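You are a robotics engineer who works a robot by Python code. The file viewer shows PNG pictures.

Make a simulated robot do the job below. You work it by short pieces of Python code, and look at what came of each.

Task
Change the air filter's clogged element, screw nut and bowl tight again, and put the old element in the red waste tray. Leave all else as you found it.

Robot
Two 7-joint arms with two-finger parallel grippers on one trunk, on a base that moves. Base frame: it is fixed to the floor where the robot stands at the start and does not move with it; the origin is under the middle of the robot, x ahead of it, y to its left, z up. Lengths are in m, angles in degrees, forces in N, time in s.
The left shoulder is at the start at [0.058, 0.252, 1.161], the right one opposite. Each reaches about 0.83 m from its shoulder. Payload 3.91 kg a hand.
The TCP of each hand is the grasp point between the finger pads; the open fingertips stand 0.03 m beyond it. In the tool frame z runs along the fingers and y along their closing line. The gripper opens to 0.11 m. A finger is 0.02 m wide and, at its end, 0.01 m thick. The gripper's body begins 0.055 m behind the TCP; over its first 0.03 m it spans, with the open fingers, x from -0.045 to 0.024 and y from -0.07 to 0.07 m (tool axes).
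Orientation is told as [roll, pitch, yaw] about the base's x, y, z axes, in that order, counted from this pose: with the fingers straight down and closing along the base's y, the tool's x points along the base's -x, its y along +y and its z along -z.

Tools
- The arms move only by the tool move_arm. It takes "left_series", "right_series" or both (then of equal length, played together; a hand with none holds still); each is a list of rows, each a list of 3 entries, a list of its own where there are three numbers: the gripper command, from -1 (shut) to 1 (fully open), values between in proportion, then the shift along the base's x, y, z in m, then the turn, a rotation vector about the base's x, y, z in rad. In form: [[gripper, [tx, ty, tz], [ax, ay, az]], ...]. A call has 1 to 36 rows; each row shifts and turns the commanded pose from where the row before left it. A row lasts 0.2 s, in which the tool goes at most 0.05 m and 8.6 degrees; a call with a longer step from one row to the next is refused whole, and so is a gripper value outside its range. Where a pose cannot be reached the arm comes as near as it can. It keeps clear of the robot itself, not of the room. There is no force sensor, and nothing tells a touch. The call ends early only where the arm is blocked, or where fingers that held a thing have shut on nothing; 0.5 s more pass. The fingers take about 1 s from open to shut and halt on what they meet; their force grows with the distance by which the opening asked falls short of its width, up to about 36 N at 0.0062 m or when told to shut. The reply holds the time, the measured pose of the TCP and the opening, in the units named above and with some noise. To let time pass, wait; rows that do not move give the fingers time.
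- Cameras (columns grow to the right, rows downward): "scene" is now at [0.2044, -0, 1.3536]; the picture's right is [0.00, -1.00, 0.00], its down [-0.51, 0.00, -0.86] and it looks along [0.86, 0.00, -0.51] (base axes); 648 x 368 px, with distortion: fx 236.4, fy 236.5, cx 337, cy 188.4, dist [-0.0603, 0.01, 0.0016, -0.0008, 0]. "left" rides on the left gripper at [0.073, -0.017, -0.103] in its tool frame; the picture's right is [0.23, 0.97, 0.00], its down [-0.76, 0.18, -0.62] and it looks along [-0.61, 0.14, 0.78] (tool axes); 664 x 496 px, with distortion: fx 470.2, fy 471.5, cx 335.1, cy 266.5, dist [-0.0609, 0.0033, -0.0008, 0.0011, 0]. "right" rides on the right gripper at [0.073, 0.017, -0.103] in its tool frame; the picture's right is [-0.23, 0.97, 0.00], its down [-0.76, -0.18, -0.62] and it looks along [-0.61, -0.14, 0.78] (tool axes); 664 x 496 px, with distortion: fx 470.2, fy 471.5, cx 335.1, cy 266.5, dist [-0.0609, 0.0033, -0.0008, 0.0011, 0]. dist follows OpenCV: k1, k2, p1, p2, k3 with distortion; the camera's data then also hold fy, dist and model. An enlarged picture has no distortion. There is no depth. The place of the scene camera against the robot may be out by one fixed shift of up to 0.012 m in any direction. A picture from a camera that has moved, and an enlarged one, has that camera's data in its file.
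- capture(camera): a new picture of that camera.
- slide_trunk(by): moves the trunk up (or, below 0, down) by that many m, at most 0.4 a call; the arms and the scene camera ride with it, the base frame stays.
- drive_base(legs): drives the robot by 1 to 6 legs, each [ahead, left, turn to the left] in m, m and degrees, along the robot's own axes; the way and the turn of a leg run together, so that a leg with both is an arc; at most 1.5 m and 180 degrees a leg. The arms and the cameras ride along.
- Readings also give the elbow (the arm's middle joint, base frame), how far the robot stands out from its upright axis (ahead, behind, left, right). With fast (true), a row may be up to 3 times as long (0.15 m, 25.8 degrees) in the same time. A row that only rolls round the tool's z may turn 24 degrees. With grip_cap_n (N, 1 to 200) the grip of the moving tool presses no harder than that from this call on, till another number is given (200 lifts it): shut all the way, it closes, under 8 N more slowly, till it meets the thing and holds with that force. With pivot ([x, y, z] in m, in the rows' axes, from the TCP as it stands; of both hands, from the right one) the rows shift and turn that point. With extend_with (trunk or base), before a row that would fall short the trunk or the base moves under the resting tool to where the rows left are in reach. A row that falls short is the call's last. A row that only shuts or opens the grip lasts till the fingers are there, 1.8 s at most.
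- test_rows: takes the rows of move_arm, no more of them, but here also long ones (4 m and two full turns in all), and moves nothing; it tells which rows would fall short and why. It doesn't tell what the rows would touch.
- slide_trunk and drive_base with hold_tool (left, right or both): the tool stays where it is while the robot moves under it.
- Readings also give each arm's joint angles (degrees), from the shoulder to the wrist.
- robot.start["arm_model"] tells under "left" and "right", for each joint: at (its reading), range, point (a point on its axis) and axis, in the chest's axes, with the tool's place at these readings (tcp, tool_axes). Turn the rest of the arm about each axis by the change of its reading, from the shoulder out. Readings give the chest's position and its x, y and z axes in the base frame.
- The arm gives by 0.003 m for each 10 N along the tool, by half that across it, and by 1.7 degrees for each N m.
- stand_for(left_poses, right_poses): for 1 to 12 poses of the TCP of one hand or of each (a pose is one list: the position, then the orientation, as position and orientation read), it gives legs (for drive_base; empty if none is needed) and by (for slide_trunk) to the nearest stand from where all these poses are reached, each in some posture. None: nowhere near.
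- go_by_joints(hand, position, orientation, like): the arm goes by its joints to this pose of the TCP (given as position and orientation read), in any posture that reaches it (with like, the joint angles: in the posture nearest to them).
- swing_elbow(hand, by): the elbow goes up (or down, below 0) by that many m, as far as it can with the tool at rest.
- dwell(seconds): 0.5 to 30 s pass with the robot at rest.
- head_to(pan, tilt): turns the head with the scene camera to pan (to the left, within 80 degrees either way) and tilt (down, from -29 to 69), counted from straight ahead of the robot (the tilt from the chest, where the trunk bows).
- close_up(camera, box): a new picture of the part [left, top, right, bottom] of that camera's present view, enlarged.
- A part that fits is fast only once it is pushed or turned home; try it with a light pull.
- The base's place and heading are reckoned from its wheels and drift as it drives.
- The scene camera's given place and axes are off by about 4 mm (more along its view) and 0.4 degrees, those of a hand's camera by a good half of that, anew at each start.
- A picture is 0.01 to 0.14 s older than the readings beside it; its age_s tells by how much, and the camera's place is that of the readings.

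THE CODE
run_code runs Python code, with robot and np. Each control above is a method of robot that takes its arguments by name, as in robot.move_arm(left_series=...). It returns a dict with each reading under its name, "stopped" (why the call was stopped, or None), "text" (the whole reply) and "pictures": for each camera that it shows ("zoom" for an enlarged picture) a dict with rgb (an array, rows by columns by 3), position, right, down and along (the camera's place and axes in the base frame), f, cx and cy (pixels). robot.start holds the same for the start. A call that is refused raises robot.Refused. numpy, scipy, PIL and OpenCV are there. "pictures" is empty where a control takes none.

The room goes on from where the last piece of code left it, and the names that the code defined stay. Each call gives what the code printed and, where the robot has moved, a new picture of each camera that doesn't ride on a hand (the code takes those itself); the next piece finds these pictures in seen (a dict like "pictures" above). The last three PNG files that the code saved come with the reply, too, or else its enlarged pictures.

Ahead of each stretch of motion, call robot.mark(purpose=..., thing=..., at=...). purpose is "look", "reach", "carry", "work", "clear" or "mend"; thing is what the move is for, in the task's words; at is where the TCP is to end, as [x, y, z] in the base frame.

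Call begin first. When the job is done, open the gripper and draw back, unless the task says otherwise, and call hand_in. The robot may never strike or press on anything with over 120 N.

Request:
begin()

```text
The code runs in /workdir/runs/start0.
t: 0.0
left_position: [0.4622, 0.1441, 1.0942]
left_orientation: [0.0, 0.0, 0.1]
left_grip_width: 0.1099
left_joint angles: [125.7, 35.4, -82.7, 105.4, -77.2, 100.7, -108.1]
left_elbow: [0.3414, 0.4211, 1.2209]
right_position: [0.2665, -0.1338, 1.1928]
right_orientation: [0.0, -0.1, 0.0]
right_grip_width: 0.1099
right_joint angles: [125.0, 28.8, -51.0, 129.8, -51.5, 115.2, -66.8]
right_elbow: [0.3538, -0.3915, 1.2352]
trunk travel left (down, up): [-0.422, 0.092]
robot x, y, heading: [0.0043, -0.0009, -0.1]
stands out: [0.508, 0.281, 0.487, 0.467]
chest position: [0.039, 0.0005, 1.1695]
chest axes: [[0.9107, 0.0, -0.4132], [0.0, 1.0, 0.0], [0.4132, 0.0, 0.9107]]
head pan, tilt: [0.0, 30.7]
at 0 s; pictures: scene
```

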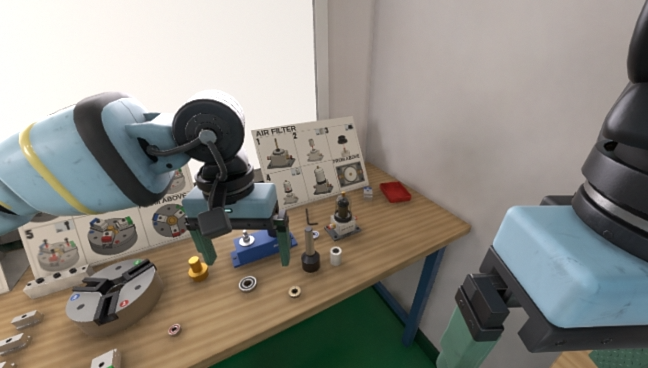

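```python
import cv2
from PIL import Image
print(robot.start.keys())
print(robot.start['text'])
print(robot.start['arm_model'])
p=robot.start['pictures']['scene']
print({k:v for k,v in p.items() if k!='rgb'})
def sv(p,name,scale=1):
    im=Image.fromarray(np.asarray(p['rgb']).astype(np.uint8))
    if scale!=1: im=im.resize((int(im.width*scale),int(im.height*scale)),Image.LANCZOS)
    im.save(name)
z1=robot.close_up(camera='scene',box=[245,110,375,215])
z2=robot.close_up(camera='scene',box=[280,170,420,280])
print(z1['text'])
sv(z1['pictures']['zoom'],'a.png');sv(z2['pictures']['zoom'],'b.png')
```

```text
dict_keys(['stopped', 'text', 't', 'left_position', 'left_orientation', 'left_grip_width', 'left_joint angles', 'left_elbow', 'right_position', 'right_orientation', 'right_grip_width', 'right_joint angles', 'right_elbow', 'trunk travel left (down, up)', 'robot x, y, heading', 'stands out', 'chest position', 'chest axes', 'head pan, tilt', 'pictures', 'arm_model'])
t: 0.0
left_position: [0.4622, 0.1441, 1.0942]
left_orientation: [0.0, 0.0, 0.1]
left_grip_width: 0.1099
left_joint angles: [125.7, 35.4, -82.7, 105.4, -77.2, 100.7, -108.1]
left_elbow: [0.3414, 0.4211, 1.2209]
right_position: [0.2665, -0.1338, 1.1928]
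right_orientation: [0.0, -0.1, 0.0]
right_grip_width: 0.1099
right_joint angles: [125.0, 28.8, -51.0, 129.8, -51.5, 115.2, -66.8]
right_elbow: [0.3538, -0.3915, 1.2352]
trunk travel left (down, up): [-0.422, 0.092]
robot x, y, heading: [0.0043, -0.0009, -0.1]
stands out: [0.508, 0.281, 0.487, 0.467]
chest position: [0.039, 0.0005, 1.1695]
chest axes: [[0.9107, 0.0, -0.4132], [0.0, 1.0, 0.0], [0.4132, 0.0, 0.9107]]
head pan, tilt: [0.0, 30.7]
{'left': {'at': [125.71, 35.44, -82.67, 105.4, -77.22, 100.74, -108.15], 'range': [[-66.0, 170.0], [-23.0, 147.0], [-147.0, 147.0], [2.0, 144.0], [-164.0, 164.0], [-115.0, 115.0], [-172.0, 172.0]], 'point': [[0.02, 0.182, 0.0], [0.02, 0.252, 0.0], [0.0861, 0.3099, 0.0475], [0.2519, 0.4207, 0.1715], [0.2941, 0.3393, 0.2179], [0.3365, 0.1444, 0.28], [0.3592, 0.1444, 0.2299]], 'axis': [[0.0, -1.0, 0.0], [-0.5837, 0.0, 0.812], [-0.6615, -0.5798, -0.4756], [0.639, -0.104, -0.7621], [-0.2027, 0.933, -0.2972], [0.865, 0.3129, 0.3924], [-0.4133, 0.0006, 0.9106]], 'slides': [False, False, False, False, False, False, False], 'tcp': [0.415, 0.1443, 0.107], 'tool_axes': [[-0.9106, -0.0015, -0.4133], [-0.0011, 1.0, -0.0011], [0.4133, -0.0006, -0.9106]]}, 'right': {'at': [125.02, 28.76, -51.0, 129.77, -51.54, 115.16, -66.77], 'range': [[-66.0, 170.0], [-23.0, 147.0], [-147.0, 147.0], [2.0, 144.0], [-164.0, 164.0], [-115.0, 115.0], [-172.0, 172.0]], 'point': [[0.02, -0.182, 0.0], [0.02, -0.252, 0.0], [0.0917, -0.3, 0.0502], [0.2573, -0.3917, 0.1893], [0.2235, -0.308, 0.2385], [0.1187, -0.1343, 0.2884], [0.1415, -0.1343, 0.2384]], 'axis': [[0.0, -1.0, 0.0], [0.5739, 0.0, -0.8189], [0.7179, -0.4812, 0.5031], [-0.694, -0.5516, 0.4627], [-0.5014, 0.8315, 0.2392], [-0.8362, -0.3948, -0.3807], [0.4142, 0.0003, -0.9102]], 'slides': [False, False, False, False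, False, False, False], 'tcp': [0.1974, -0.1342, 0.1155], 'tool_axes': [[-0.9102, -0.0004, -0.4142], [-0.0005, 1.0, 0.0001], [0.4142, 0.0003, -0.9102]]}}
{'position': array([ 0.2044, -0.    ,  1.3536]), 'right': array([ 0., -1.,  0.]), 'down': array([-0.5106,  0.    , -0.8598]), 'along': array([ 0.8598,  0.    , -0.5106]), 'f': 236.4, 'cx': 337.0, 'cy': 188.4, 'fy': 236.5, 'dist': array([-0.0603,  0.01  ,  0.0016, -0.0008,  0.    ]), 'model': 'radial', 'age_s': 0.022}
3.49 times; it has an f, cx and cy of its own
at 0 s; pictures: a.png, b.png
```

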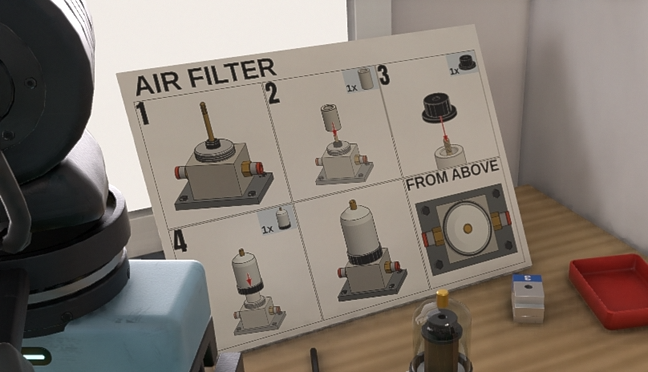

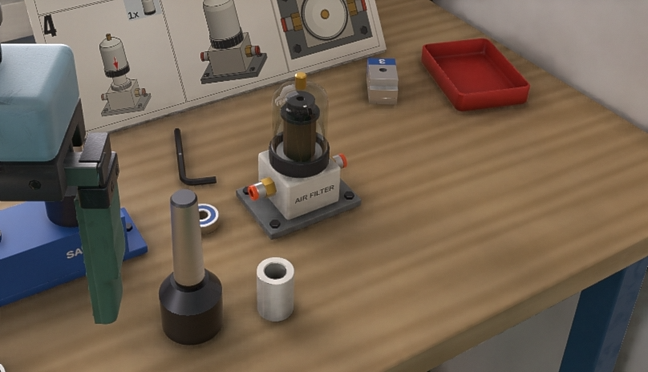

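```python
z1=robot.close_up(camera='scene',box=[315,185,375,245])
z2=robot.close_up(camera='scene',box=[255,115,365,175])
z3=robot.close_up(camera='scene',box=[265,155,375,215])
print(z1['text'],z2['text'])
sv(z1['pictures']['zoom'],'a.png',2);sv(z2['pictures']['zoom'],'b.png',2);sv(z3['pictures']['zoom'],'c.png',2)
print({k:v for k,v in z1['pictures']['zoom'].items() if k!='rgb'})
```

```text
6.18 times; it has an f, cx and cy of its own 5.82 times; it has an f, cx and cy of its own
{'position': array([ 0.2044, -0.    ,  1.3536]), 'right': array([ 0., -1.,  0.]), 'down': array([-0.5106,  0.    , -0.8598]), 'along': array([ 0.8598,  0.    , -0.5106]), 'f': 1461.2, 'cx': 273.9, 'cy': 21.0, 'age_s': 0.022}
at 0 s; pictures: a.png, b.png, c.png
```

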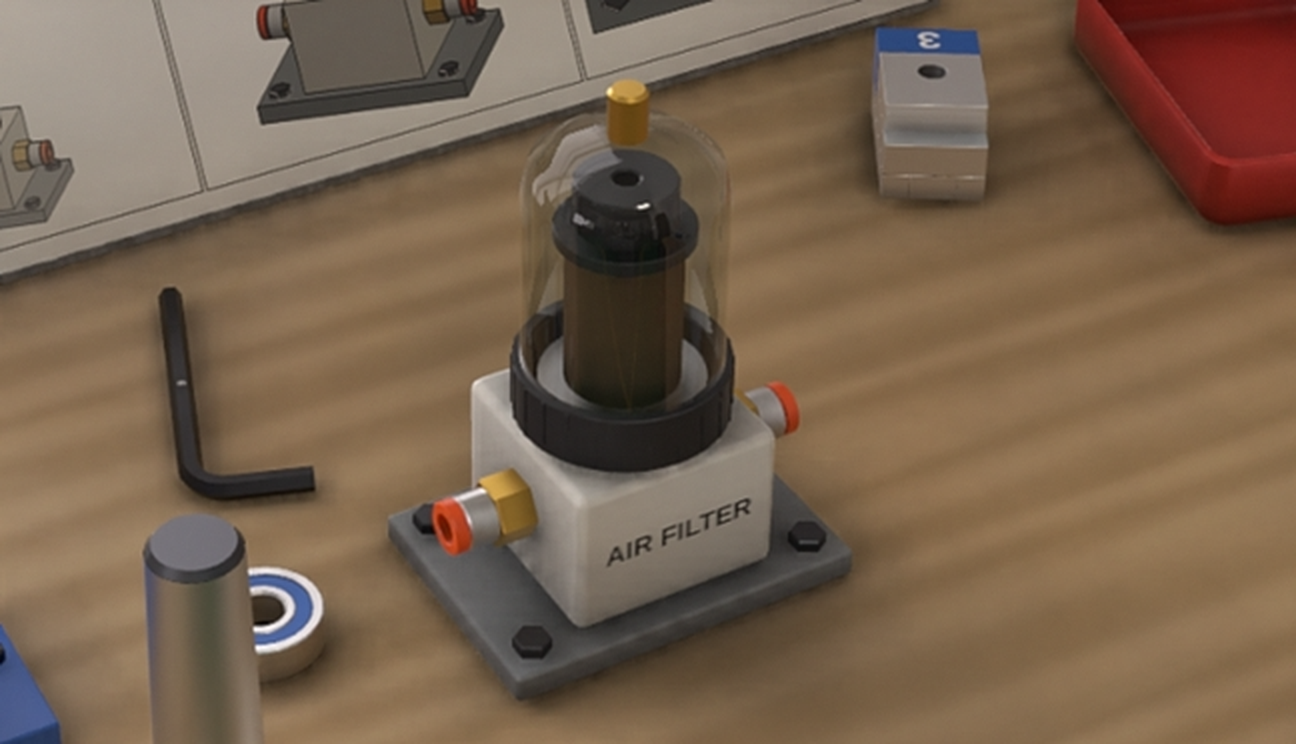

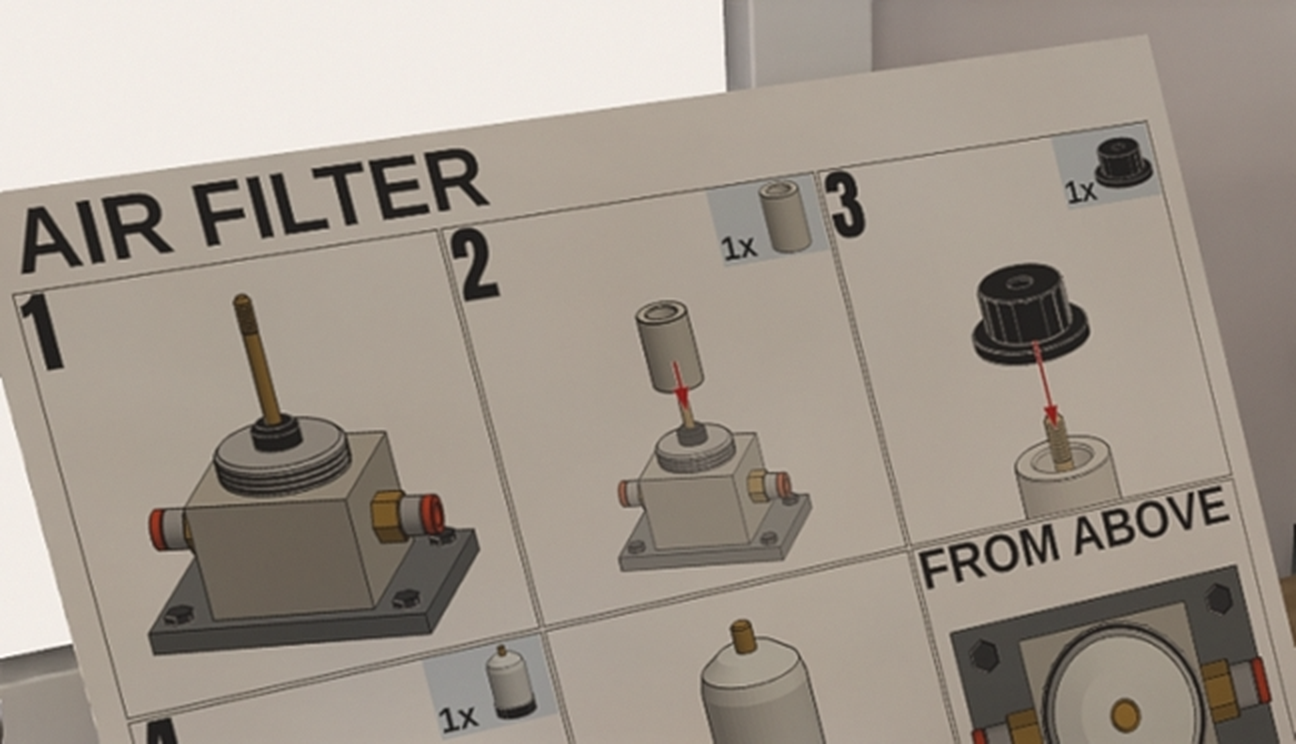

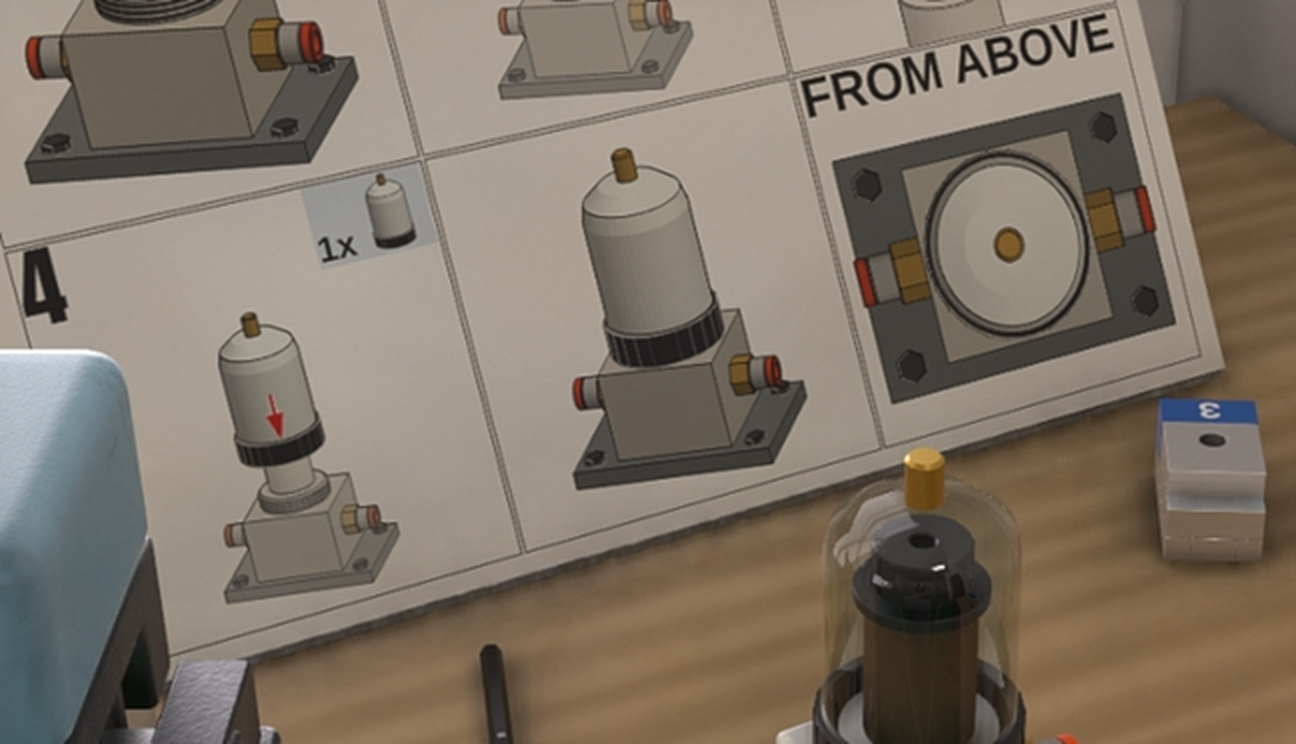

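```python
L0=robot.capture(camera='left')['pictures']['left'];R0=robot.capture(camera='right')['pictures']['right'];S0=robot.capture(camera='scene')['pictures']['scene']
sv(L0,'a.png',1.5);sv(R0,'b.png',1.5);sv(S0,'c.png',2)
```

```text
at 0 s; pictures: a.png, b.png, c.png
```

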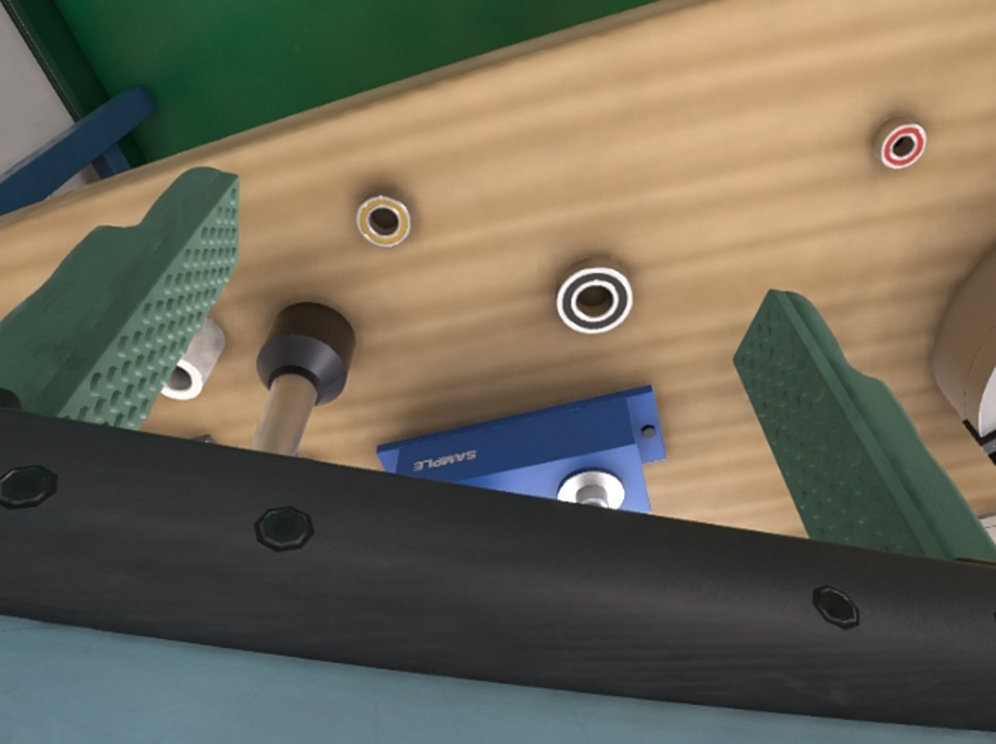

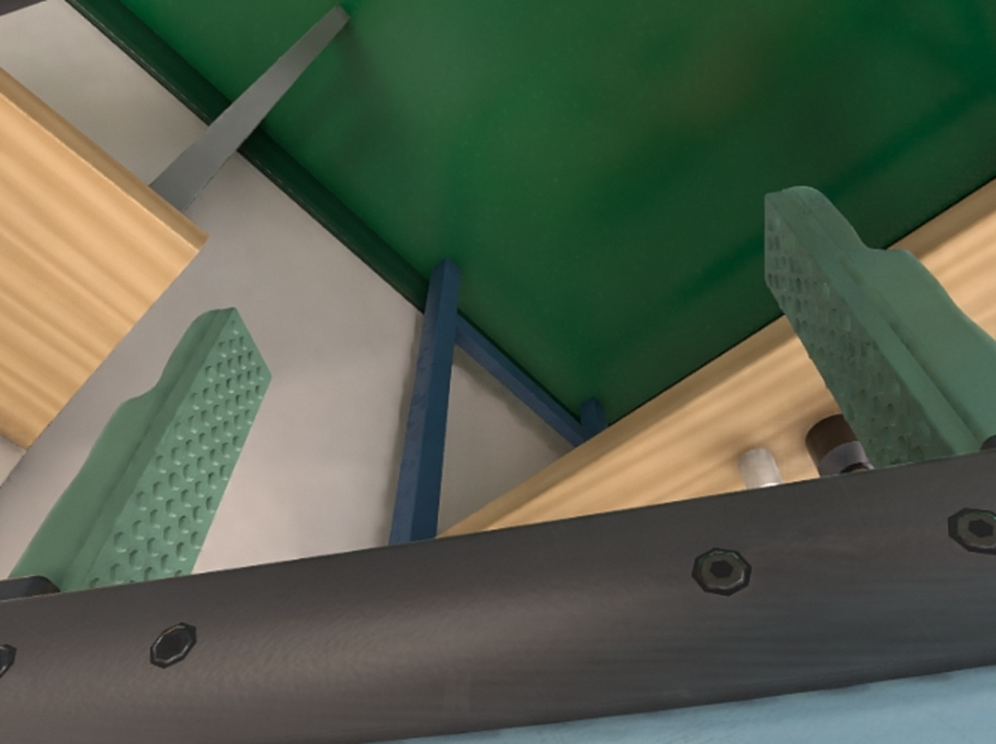

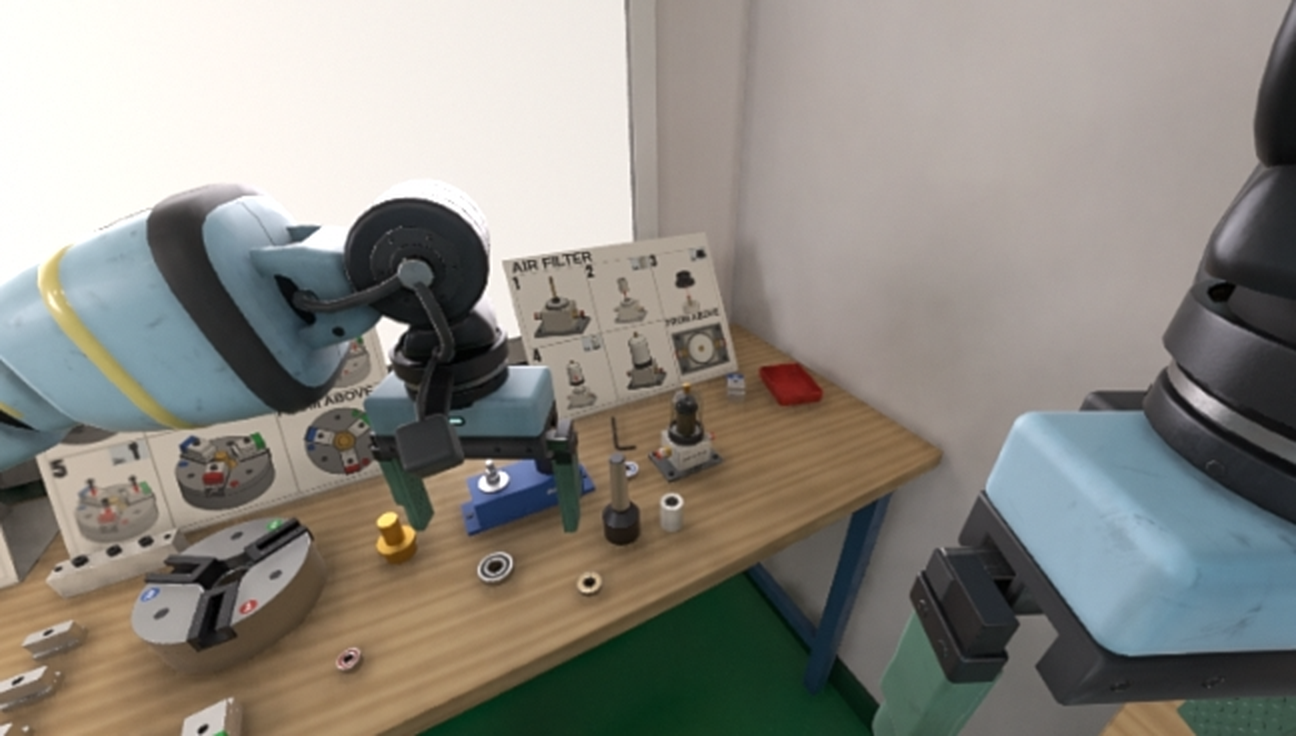

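```python
from scipy.spatial.transform import Rotation as Rot
from scipy.optimize import least_squares
np.set_printoptions(precision=4,suppress=True,linewidth=150)
def Kd(p):
    K=np.array([[p['f'],0,p['cx']],[0,p.get('fy',p['f']),p['cy']],[0,0,1.]])
    d=np.array(p.get('dist',np.zeros(5)),float)
    return K,d
def Rc(p):
    M=np.stack([p['right'],p['down'],p['along']],1).astype(float)
    u,s,vt=np.linalg.svd(M); return u@vt
def ray(p,u,v):
    K,d=Kd(p)
    x=cv2.undistortPoints(np.array([[[u,v]]],float),K,d)[0,0]
    r=Rc(p)@np.array([x[0],x[1],1.]); return np.array(p['position'],float),r/np.linalg.norm(r)
def proj(p,X):
    K,d=Kd(p); X=np.atleast_2d(np.array(X,float))
    Xc=(X-p['position'])@Rc(p)
    return cv2.projectPoints(Xc,np.zeros(3),np.zeros(3),K,d)[0][:,0]
def onz(p,u,v,z):
    o,r=ray(p,u,v); return o+r*(z-o[2])/r[2]
def tri(obs):
    A=np.zeros((3,3));b=np.zeros(3);rs=[ray(*o) for o in obs]
    for o,r in rs:
        M=np.eye(3)-np.outer(r,r);A+=M;b+=M@o
    X=np.linalg.solve(A,b)
    return X,[round(float(np.linalg.norm(np.cross(X-o,r))),4) for o,r in rs]
for n,a,b in [('yb',(589,582),(384,220)),('bb',(495,565),(594,299)),('rb',(348,657),(903,145)),('elem',(671,500),(180,380))]:
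    print(n,tri([(S0,a[0]/2-.25,a[1]/2-.25),(L0,b[0]/1.5-.17,b[1]/1.5-.17)]))
```

```text
yb (array([0.548 , 0.1012, 0.8706]), [0.0032, 0.0032])
bb (array([0.5548, 0.21  , 0.892 ]), [0.003, 0.003])
rb (array([0.4464, 0.3206, 0.8917]), [0.0005, 0.0005])
elem (array([0.6567, 0.0053, 0.8924]), [0.0032, 0.0032])
at 0 s; pictures: none, as the robot has not moved
```

```python
def cu(cam,box): return robot.close_up(camera=cam,box=[int(round(b)) for b in box])['pictures']['zoom']
zs=cu('scene',[275,222,365,282]); zl=cu('left',[90,170,290,320]); zr=cu('right',[470,245,600,342])
sv(zs,'a.png',2);sv(zl,'b.png',1.5);sv(zr,'c.png',1.5)
```

```text
at 0 s; pictures: a.png, b.png, c.png
```

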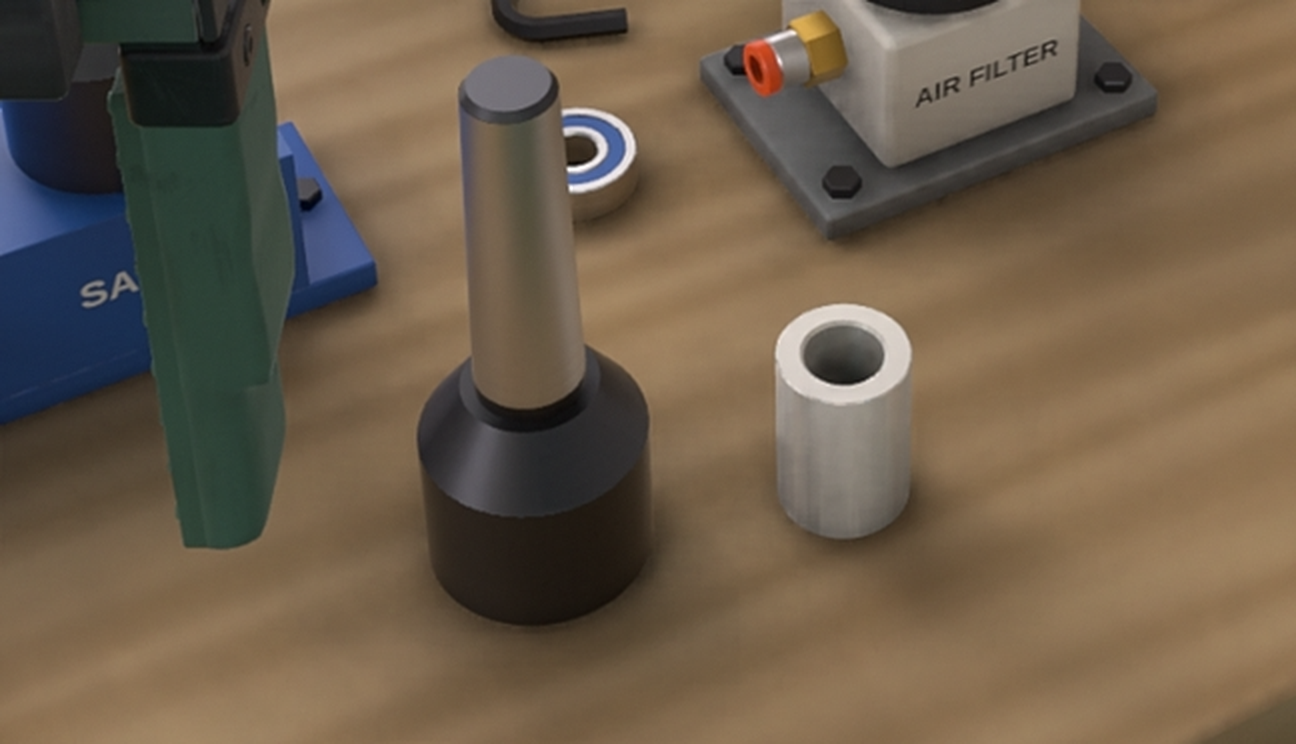

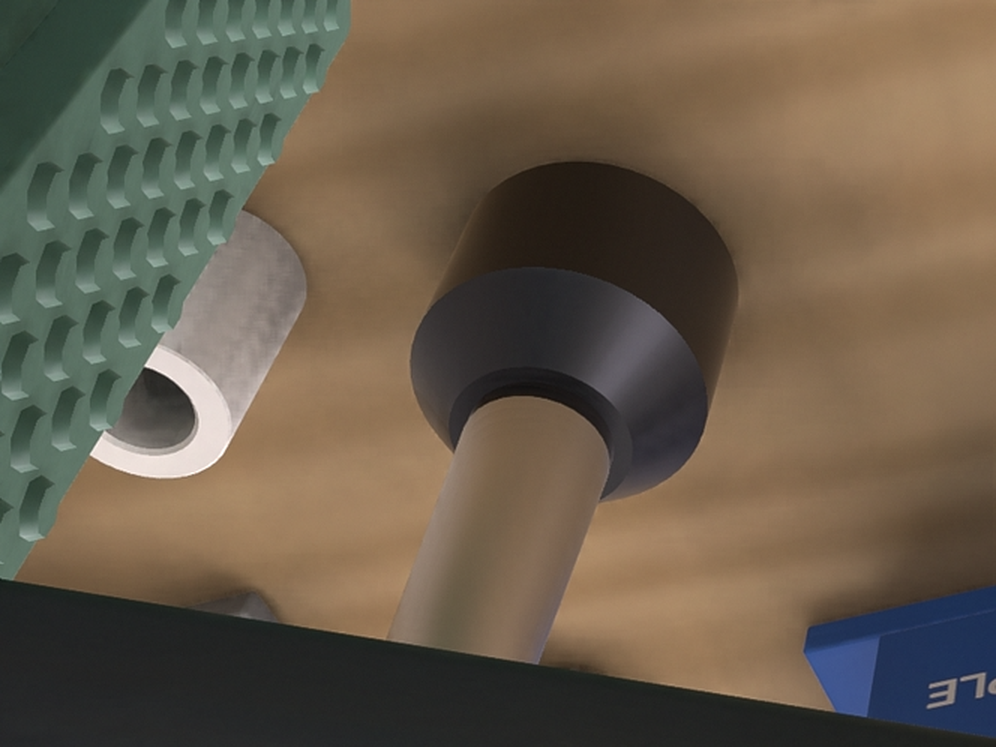

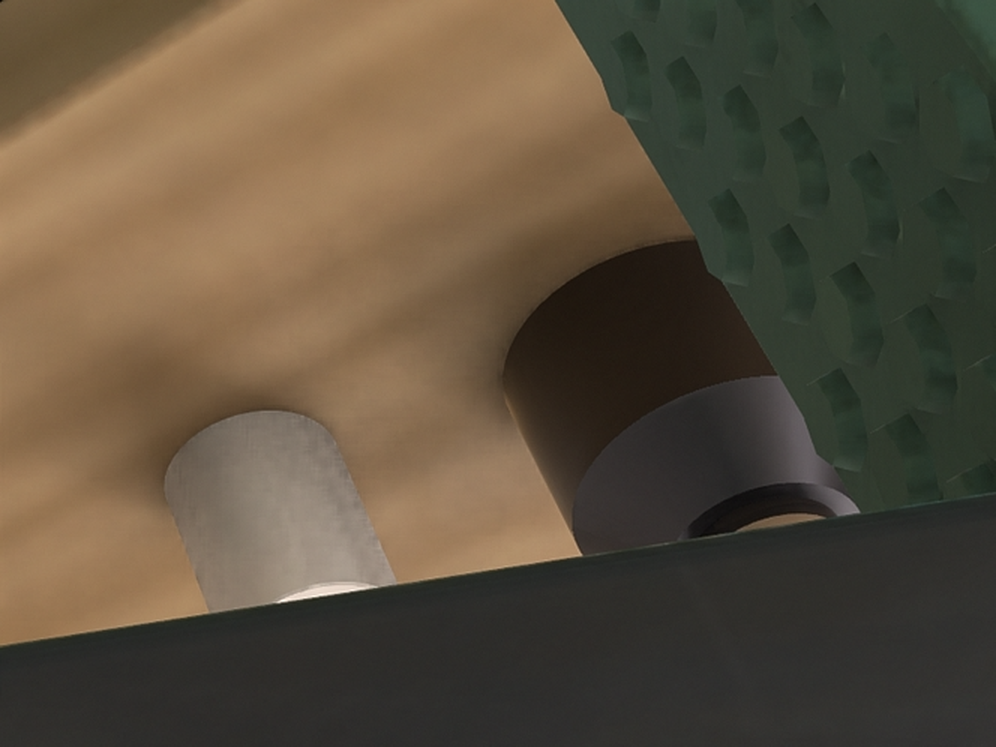

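```python
def U(pts,s): return [((u+.5)/s-.5,(v+.5)/s-.5) for u,v in pts]
def fitcirc(obs,x0,fixz=None):
    def res(q):
        z=q[2] if fixz is None else fixz
        out=[]
        for p,pts in obs:
            for u,v in pts:
                X=onz(p,u,v,z); out.append(np.hypot(X[0]-q[0],X[1]-q[1])-q[3])
        if fixz is not None: out.append(q[2]-fixz)
        return out
    r=least_squares(res,x0); return r.x,float(np.sqrt(np.mean(r.fun**2)))
dS=(zs,U([(430,560),(470,608),(535,625),(600,610),(645,565)],2)); dL=(zl,U([(480,205),(520,172),(580,161),(660,183),(720,238),(738,285)],1.5)); dR=(zr,U([(503,372),(520,325),(560,287),(620,255),(690,239)],1.5))
eS=(zs,U([(779,495),(800,527),(845,539),(890,525),(909,495)],2)); eL=(zl,U([(245,210),(280,230),(302,262),(306,285)],1.5)); eR=(zr,U([(165,480),(185,445),(225,419),(270,410),(315,420)],1.5))
for o in [[dS,dL,dR],[dL,dR],[dS,dR],[dS,dL],[eS,eL,eR],[eL,eR],[eS,eR],[eS,eL]]:
    print(fitcirc(o,[.65,.04,.86,.02]))
zt=0.85
for n,(u,v) in dict(edge1=(385,715),edge2=(941,452),back=(735,325),tray=(790,385),filt=(686,460),cardL=(560,422),cardR=(738,374)).items():
    print(n,onz(S0,u/2,v/2,zt))
for n,(u,v) in dict(leg=(815,695),wallfloor=(875,725),wf2=(790,650)).items(): print(n,onz(S0,u/2,v/2,0))
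for n,(u,v) in dict(leg=(445,260),leg2=(592,400),wallfloor=(135,10),wf2=(420,265),leg3=(342,10)).items(): print(n,onz(R0,u/1.5,v/1.5,0))
for z in [.72,.85]:
  for n,(u,v) in dict(c=(205,245),a=(0,80),b=(28,445)).items(): print(n,onz(R0,u/1.5,v/1.5,z))
```

```text
(array([0.6399, 0.0698, 0.8549, 0.0261]), 0.0019628226594925273)
(array([0.6395, 0.0707, 0.8566, 0.0281]), 0.001250810814281132)
(array([0.6469, 0.07  , 0.8477, 0.0247]), 0.0003142173254266298)
(array([0.636 , 0.0704, 0.8576, 0.0247]), 0.002174336650069832)
(array([0.6586, 0.0038, 0.8478, 0.0149]), 0.001904853195397286)
(array([ 0.497 , -0.0799,  1.2832,  0.2905]), 0.00024958800802651513)
(array([0.6618, 0.0032, 0.8464, 0.015 ]), 0.00013435435413135683)
(array([0.3917, 0.032 , 1.3366, 0.1752]), 0.0004053696424977644)
edge1 [0.4132 0.2793 0.85  ]
edge2 [ 0.8068 -0.4472  0.85  ]
back [ 1.3126 -0.1565  0.85  ]
tray [ 1.0199 -0.2361  0.85  ]
filt [ 0.7901 -0.0194  0.85  ]
cardL [0.8931 0.2054 0.85  ]
cardR [ 1.064  -0.1351  0.85  ]
leg [ 0.8242 -0.3767  0.    ]
wallfloor [ 0.748  -0.5134  0.    ]
wf2 [ 0.9476 -0.334   0.    ]
leg [ 0.8213 -0.3838  0.    ]
leg2 [ 1.2495 -0.1469  0.    ]
wallfloor [ 0.2503 -0.7645  0.    ]
wf2 [ 0.8204 -0.4368  0.    ]
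leg3 [ 0.338  -0.4251  0.    ]
c [ 0.4084 -0.4428  0.72  ]
a [ 0.2357 -0.5385  0.72  ]
b [ 0.5844 -0.7636  0.72  ]
c [ 0.3602 -0.3694  0.85  ]
a [ 0.2265 -0.4435  0.85  ]
b [ 0.4966 -0.6179  0.85  ]
at 0 s; pictures: none, as the robot has not moved
```

```python
zf0=cu('scene',[315,185,375,245]); zt0=cu('scene',[360,170,430,215])
zt=0.847
P=lambda p,u,v,z,s=2: onz(p,(u+.5)/s-.5,(v+.5)/s-.5,z)
b1=P(zf0,428,516,zt+.011);b2=P(zf0,807,535,zt+.011);b3=P(zf0,532,639,zt+.011)
print(b1,b2,b3,(b1+b2)/2,np.linalg.norm(b1-b3),np.linalg.norm(b2-b3), np.degrees(np.arctan2(*(b1-b3)[1::-1])))
c=(b1+b2)/2
def hgt(p,u,v,cxy,s=2,off=0):
    o,r=ray(p,(u+.5)/s-.5,(v+.5)/s-.5)
    h=r[:2]/np.linalg.norm(r[:2]); t=((np.array(cxy[:2])-o[:2])@h-off)/np.linalg.norm(r[:2])
    return o+r*t,t
for n,u,v,off in [('brass top',628,91,0),('brass bot',628,146,.005),('nut top',627,178,0),('flange top',626,265,.016),('flange bot',626,277,.016),('collar top',622,420,.026),('collar bot',622,470,.026),('el bot',623,412,.014)]:
    print(n,hgt(zf0,u,v,c,off=off))
for n,w,t in [('bowl',731-520,.70),('collar',735-511,.73),('nut',681-573,.70),('flange',698-553,.705),('el',686-564,.715),('brass',650-607,.68)]: print(n,w/2/zf0['f']*t)
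sv(zt0,'a.png',2)
```

```text
[0.797  0.0314 0.858 ] [ 0.7894 -0.0669  0.858 ] [0.7502 0.004  0.858 ] [ 0.7932 -0.0178  0.858 ] 0.05419296891879973 0.08107249693116815 30.324172234792417
brass top (array([ 0.7932, -0.0189,  0.9906]), np.float64(0.6919131113950612))
brass bot (array([ 0.7881, -0.0189,  0.9784]), np.float64(0.694202787135092))
nut top (array([ 0.7931, -0.019 ,  0.966 ]), np.float64(0.7051405360908473))
flange top (array([ 0.7772, -0.0185,  0.9517]), np.float64(0.6999479500232062))
flange bot (array([ 0.7772, -0.0186,  0.9482]), np.float64(0.7019619765577845))
collar top (array([ 0.7672, -0.0179,  0.9129]), np.float64(0.7150222722864723))
collar bot (array([ 0.7672, -0.0181,  0.8974]), np.float64(0.7246424638361848))
el bot (array([ 0.7792, -0.0185,  0.906 ]), np.float64(0.7287237700891017))
bowl 0.0505406515192992
collar 0.05595401040240897
nut 0.025869148644949352
flange 0.03497981111415275
el 0.029848754448398577
brass 0.01000547495209417
at 0 s; pictures: a.png
```

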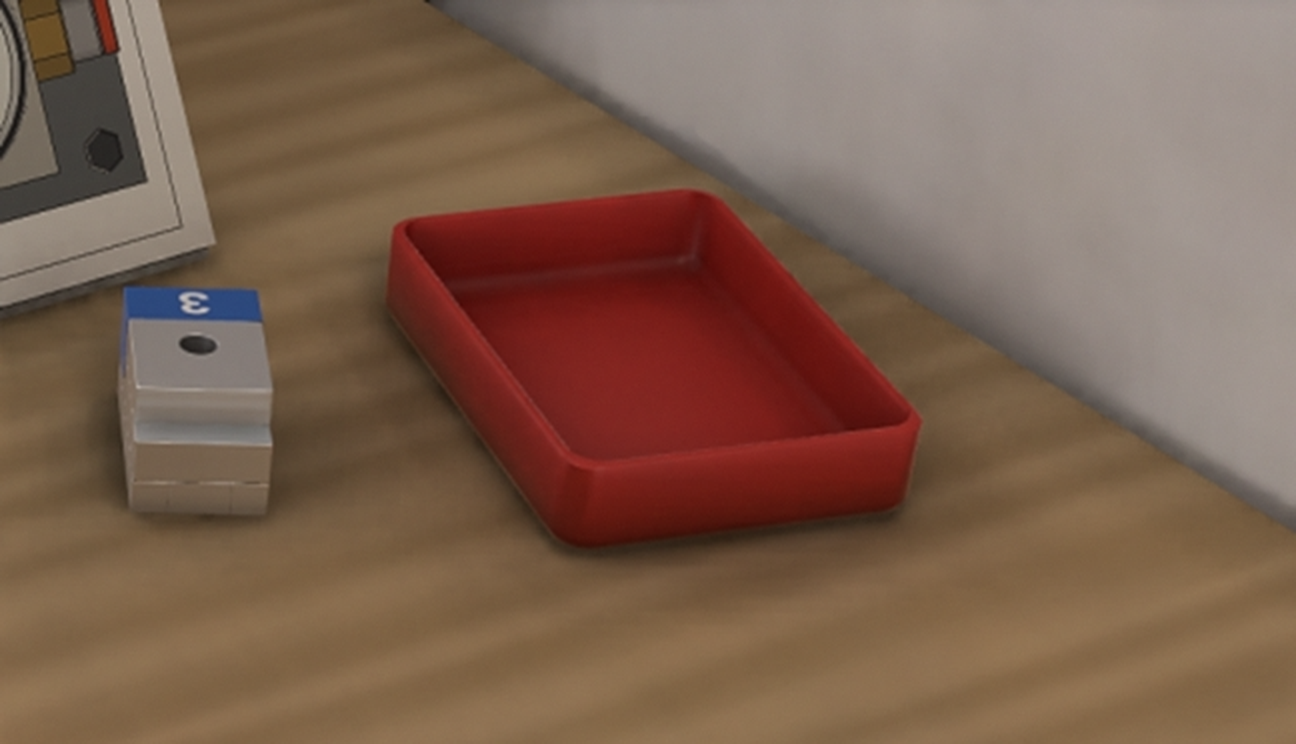

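```python
n1=P(zt0,575,547,zt); print(n1,hgt(zt0,580,466,n1))
tc=[P(zt0,u,v,zt+.022) for u,v in [(392,222),(707,187),(925,422),(570,470)]]
print(np.array(tc),np.mean(tc,0))
print('wall',P(zt0,430,0,zt),P(zt0,1296,528,zt))
tray0=np.mean(tc,0); filt0=np.array([.7932,-.0188,0]); el0=np.array([.6618,.0032,0])
poses=[[*filt0[:2],.95,0,0,0],[*filt0[:2],1.06,0,0,0],[*el0[:2],.89,0,0,0],[*tray0[:2],.90,0,0,0]]
r=robot.stand_for(right_poses=[[float(x) for x in p] for p in poses]);print(r['text'])
AM=robot.start['arm_model']
def fk(hand,q,chest):
    m=AM[hand];T=np.eye(4);pts=[]
    for i in range(7):
        pt=np.array(m['point'][i]);ax=np.array(m['axis'][i]);ax/=np.linalg.norm(ax)
        pts.append(T[:3,:3]@pt+T[:3,3])
        R=Rot.from_rotvec(ax*np.radians(q[i]-m['at'][i])).as_matrix()
        A=np.eye(4);A[:3,:3]=R;A[:3,3]=pt-R@pt;T=T@A
    cp,ca=chest
    tcp=T[:3,:3]@np.array(m['tcp'])+T[:3,3];Rt=T[:3,:3]@np.array(m['tool_axes']).T
    return cp+ca@tcp,ca@Rt,[cp+ca@x for x in pts]
def chest(r): return np.array(r['chest position']),np.array(r['chest axes']).T
s=robot.start
print(fk('right',s['right_joint angles'],chest(s)))
def toRobot(X,st):
    a=np.radians(st[2]);d=np.array(X[:2])-st[:2]
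    return np.array([np.cos(a)*d[0]+np.sin(a)*d[1],-np.sin(a)*d[0]+np.cos(a)*d[1]])
st=np.array([.25,-.02,29])
cur=np.array(s['right_position'])
rows=[]
for X,z in [(filt0,1.06),(filt0,.95),(filt0,1.05),(tray0,.96),(tray0,.89),(el0,1.0),(el0,.89)]:
    t=np.array([*toRobot(X,st),z]);print(t);rows.append([1,(t-cur).tolist(),[0,0,0]]);cur=t
print(robot.test_rows(right_series=rows))
```

```text
[ 0.948  -0.2052  0.847 ] (array([ 0.9484, -0.2038,  0.8691]), np.float64(0.9108797673981445))
[[ 1.0622 -0.1785  0.869 ]
 [ 1.0806 -0.2628  0.869 ]
 [ 0.9674 -0.2881  0.869 ]
 [ 0.9469 -0.2013  0.869 ]] [ 1.0143 -0.2327  0.869 ]
wall [ 1.2345 -0.2186  0.847 ] [ 0.9558 -0.3752  0.847 ]
legs: [[0.45, -0.075, 0.0]]
by: 0.0
(array([ 0.2664, -0.1341,  1.193 ]), array([[-1.0001, -0.0009,  0.0008],
       [-0.0009,  1.    , -0.0007],
       [-0.0008, -0.0007, -1.0001]]), [array([ 0.0572, -0.1815,  1.1612]), array([ 0.0572, -0.2515,  1.1612]), array([ 0.1432, -0.2996,  1.1773]), array([ 0.3515, -0.3914,  1.2355]), array([ 0.341 , -0.3077,  1.2942]), array([ 0.2663, -0.134 ,  1.383 ]), array([ 0.2664, -0.134 ,  1.328 ])])
[ 0.4757 -0.2623  1.06  ]
[ 0.4757 -0.2623  0.95  ]
[ 0.4757 -0.2623  1.05  ]
[ 0.5654 -0.5565  0.96  ]
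[ 0.5654 -0.5565  0.89  ]
[ 0.3714 -0.1794  1.    ]
[ 0.3714 -0.1794  0.89  ]
{'stopped': None, 'text': 'right hand would fall short: row 4, 5 (row 4: joint 7 at its end (1 is at the shoulder); short by 0.041 m and 0.0 degrees; another posture of the arm reaches the last pose; with extend_with the robot looks for a place from which the rows are in reach)', 'right hand would fall short': 'row 4, 5 (row 4: joint 7 at its end (1 is at the shoulder); short by 0.041 m and 0.0 degrees; another posture of the arm reaches the last pose; with extend_with the robot looks for a place from which the rows are in reach)', 'pictures': {}}
at 0 s; pictures: scene
```

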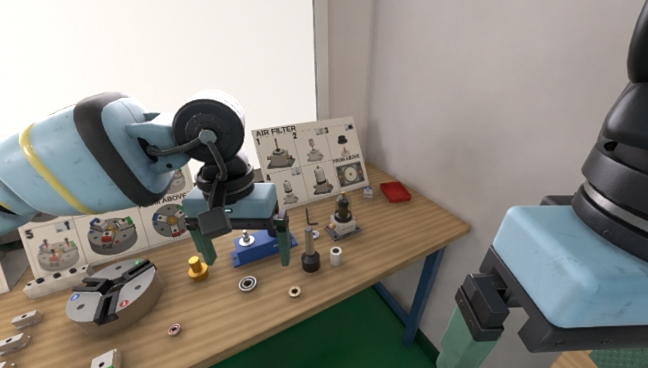

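```python
robot.mark(purpose='reach',thing="air filter's bowl",at=[0.545,-0.01,1.193])
r=robot.drive_base(legs=[[0.236,-0.082,29]]);print(r['text'])
r=robot.head_to(pan=-43,tilt=46);print(r['text'])
last=r
S1=robot.capture(camera='scene')['pictures']['scene'];sv(S1,'a.png',2)
R1=robot.capture(camera='right')['pictures']['right'];sv(R1,'b.png',1.5)
L1=robot.capture(camera='left')['pictures']['left'];sv(L1,'c.png',1.5)
```

```text
t: 2.4
left_position: [0.5876, 0.3188, 1.095]
left_orientation: [0.0, 0.1, 27.5]
left_grip_width: 0.1099
left_joint angles: [125.7, 35.4, -82.7, 105.4, -77.2, 100.7, -108.1]
left_elbow: [0.3525, 0.5085, 1.2253]
right_position: [0.5455, -0.018, 1.1937]
right_orientation: [0.0, -0.1, 27.6]
right_grip_width: 0.1099
right_joint angles: [125.0, 28.8, -51.0, 129.8, -51.5, 115.2, -66.8]
right_elbow: [0.7397, -0.2055, 1.2344]
trunk travel left (down, up): [-0.422, 0.092]
robot x, y, heading: [0.2462, -0.0216, 27.6]
stands out: [0.508, 0.281, 0.487, 0.467]
chest position: [0.2808, -0.0042, 1.169]
chest axes: [[0.8075, 0.4213, -0.4128], [-0.4627, 0.8865, -0.0001], [0.3659, 0.1911, 0.9108]]
head pan, tilt: [0.0, 30.7]
t: 3.9
left_position: [0.5885, 0.318, 1.0946]
left_orientation: [0.0, 0.1, 27.5]
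left_grip_width: 0.1099
left_joint angles: [125.7, 35.4, -82.7, 105.4, -77.2, 100.7, -108.1]
left_elbow: [0.3525, 0.5085, 1.2253]
right_position: [0.5457, -0.0186, 1.1929]
right_orientation: [0.0, -0.1, 27.6]
right_grip_width: 0.1099
right_joint angles: [125.0, 28.8, -51.0, 129.8, -51.5, 115.2, -66.8]
right_elbow: [0.7396, -0.2063, 1.2349]
trunk travel left (down, up): [-0.422, 0.092]
robot x, y, heading: [0.2464, -0.0216, 27.6]
stands out: [0.508, 0.281, 0.487, 0.467]
chest position: [0.282, -0.0048, 1.1696]
chest axes: [[0.8073, 0.4214, -0.4132], [-0.4627, 0.8865, 0.0], [0.3663, 0.1912, 0.9107]]
head pan, tilt: [-42.9, 45.9]
at 4 s; pictures: scene, a.png, b.png, c.png
```

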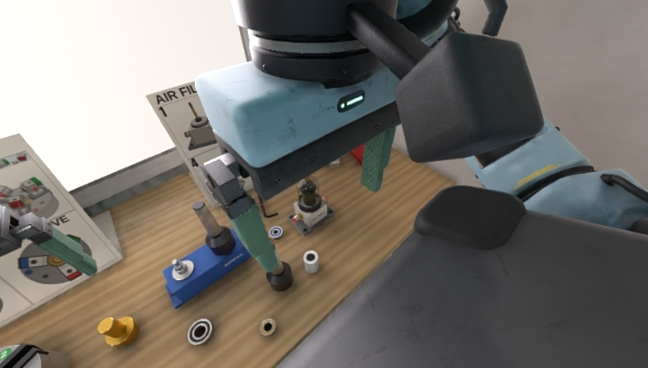

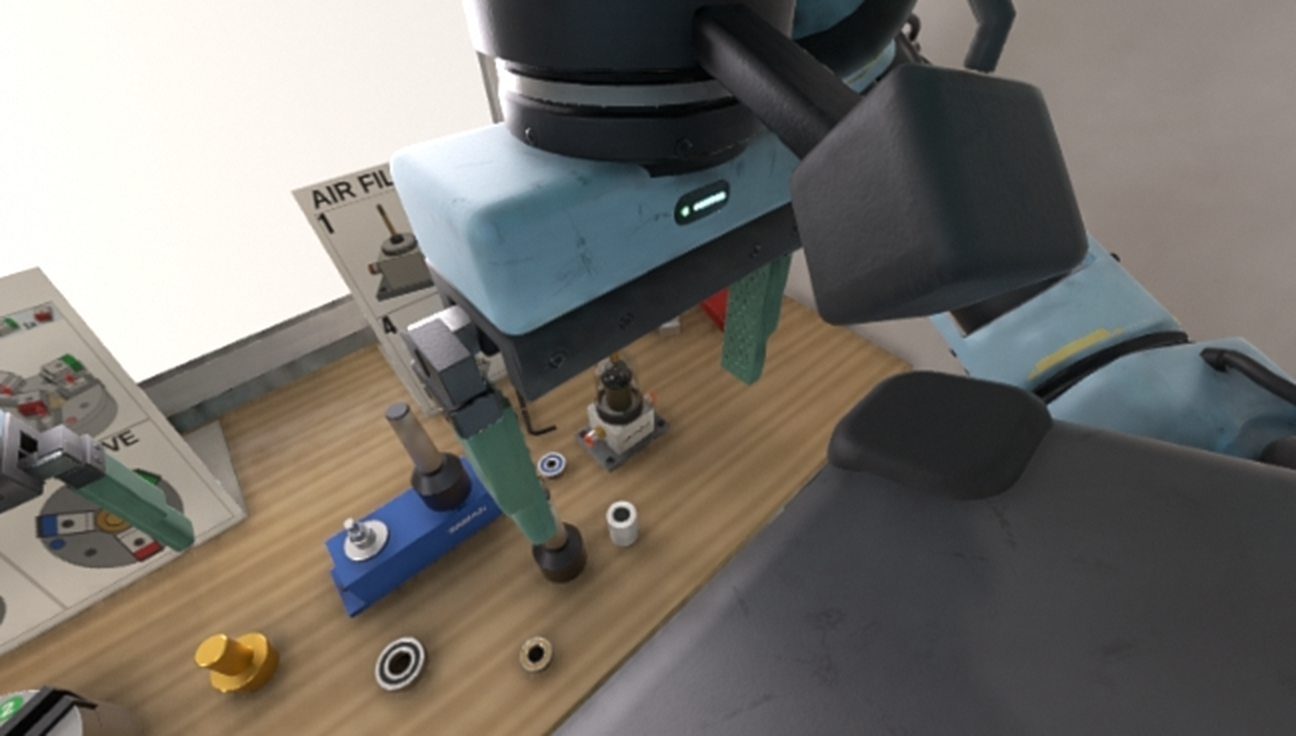

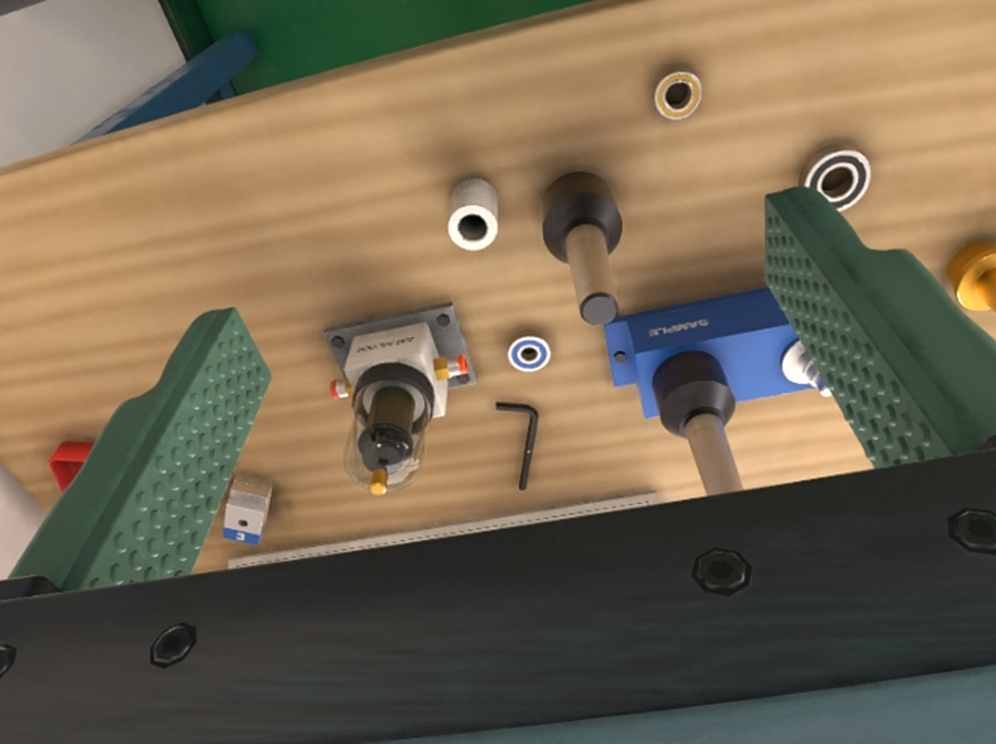

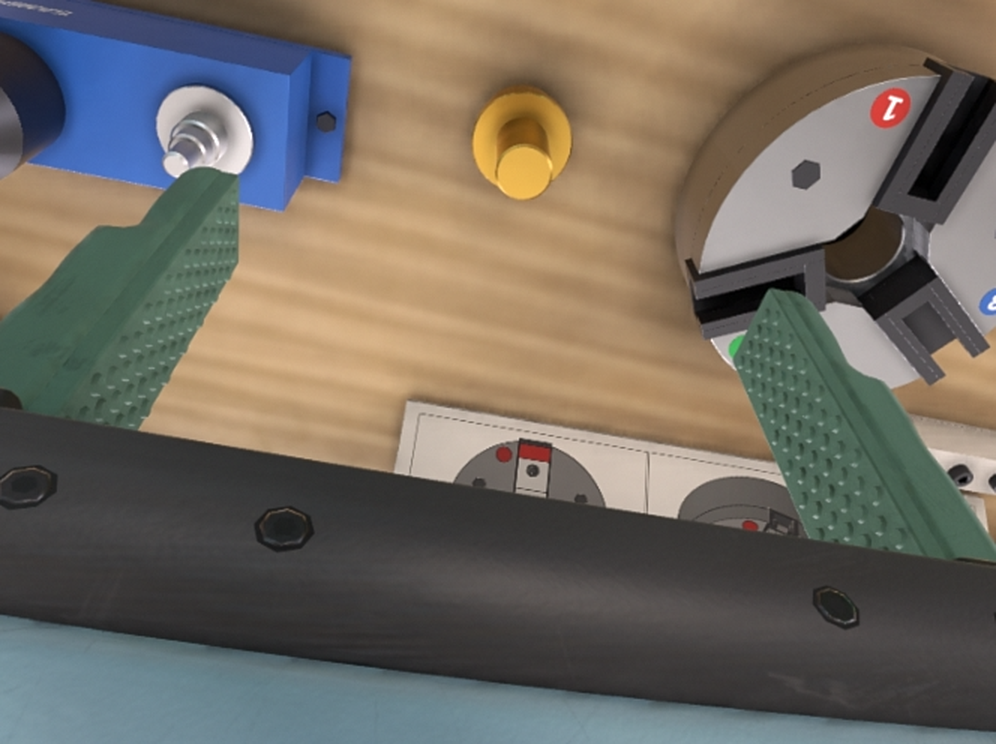

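```python
zfR1=cu('right',[170,195,362,339]); zeR1=cu('right',[260,100,371,183]); zfS1=cu('scene',[260,172,376,238]); zeS1=cu('scene',[260,228,368,289])
sv(zfR1,'a.png',2);sv(zfS1,'b.png',2);sv(zeR1,'c.png',2)
print(zfS1['position'],zfR1['position'])
```

```text
[0.424  0.0008 1.328 ] [ 0.472  -0.0376  1.2965]
at 4 s; pictures: a.png, b.png, c.png
```

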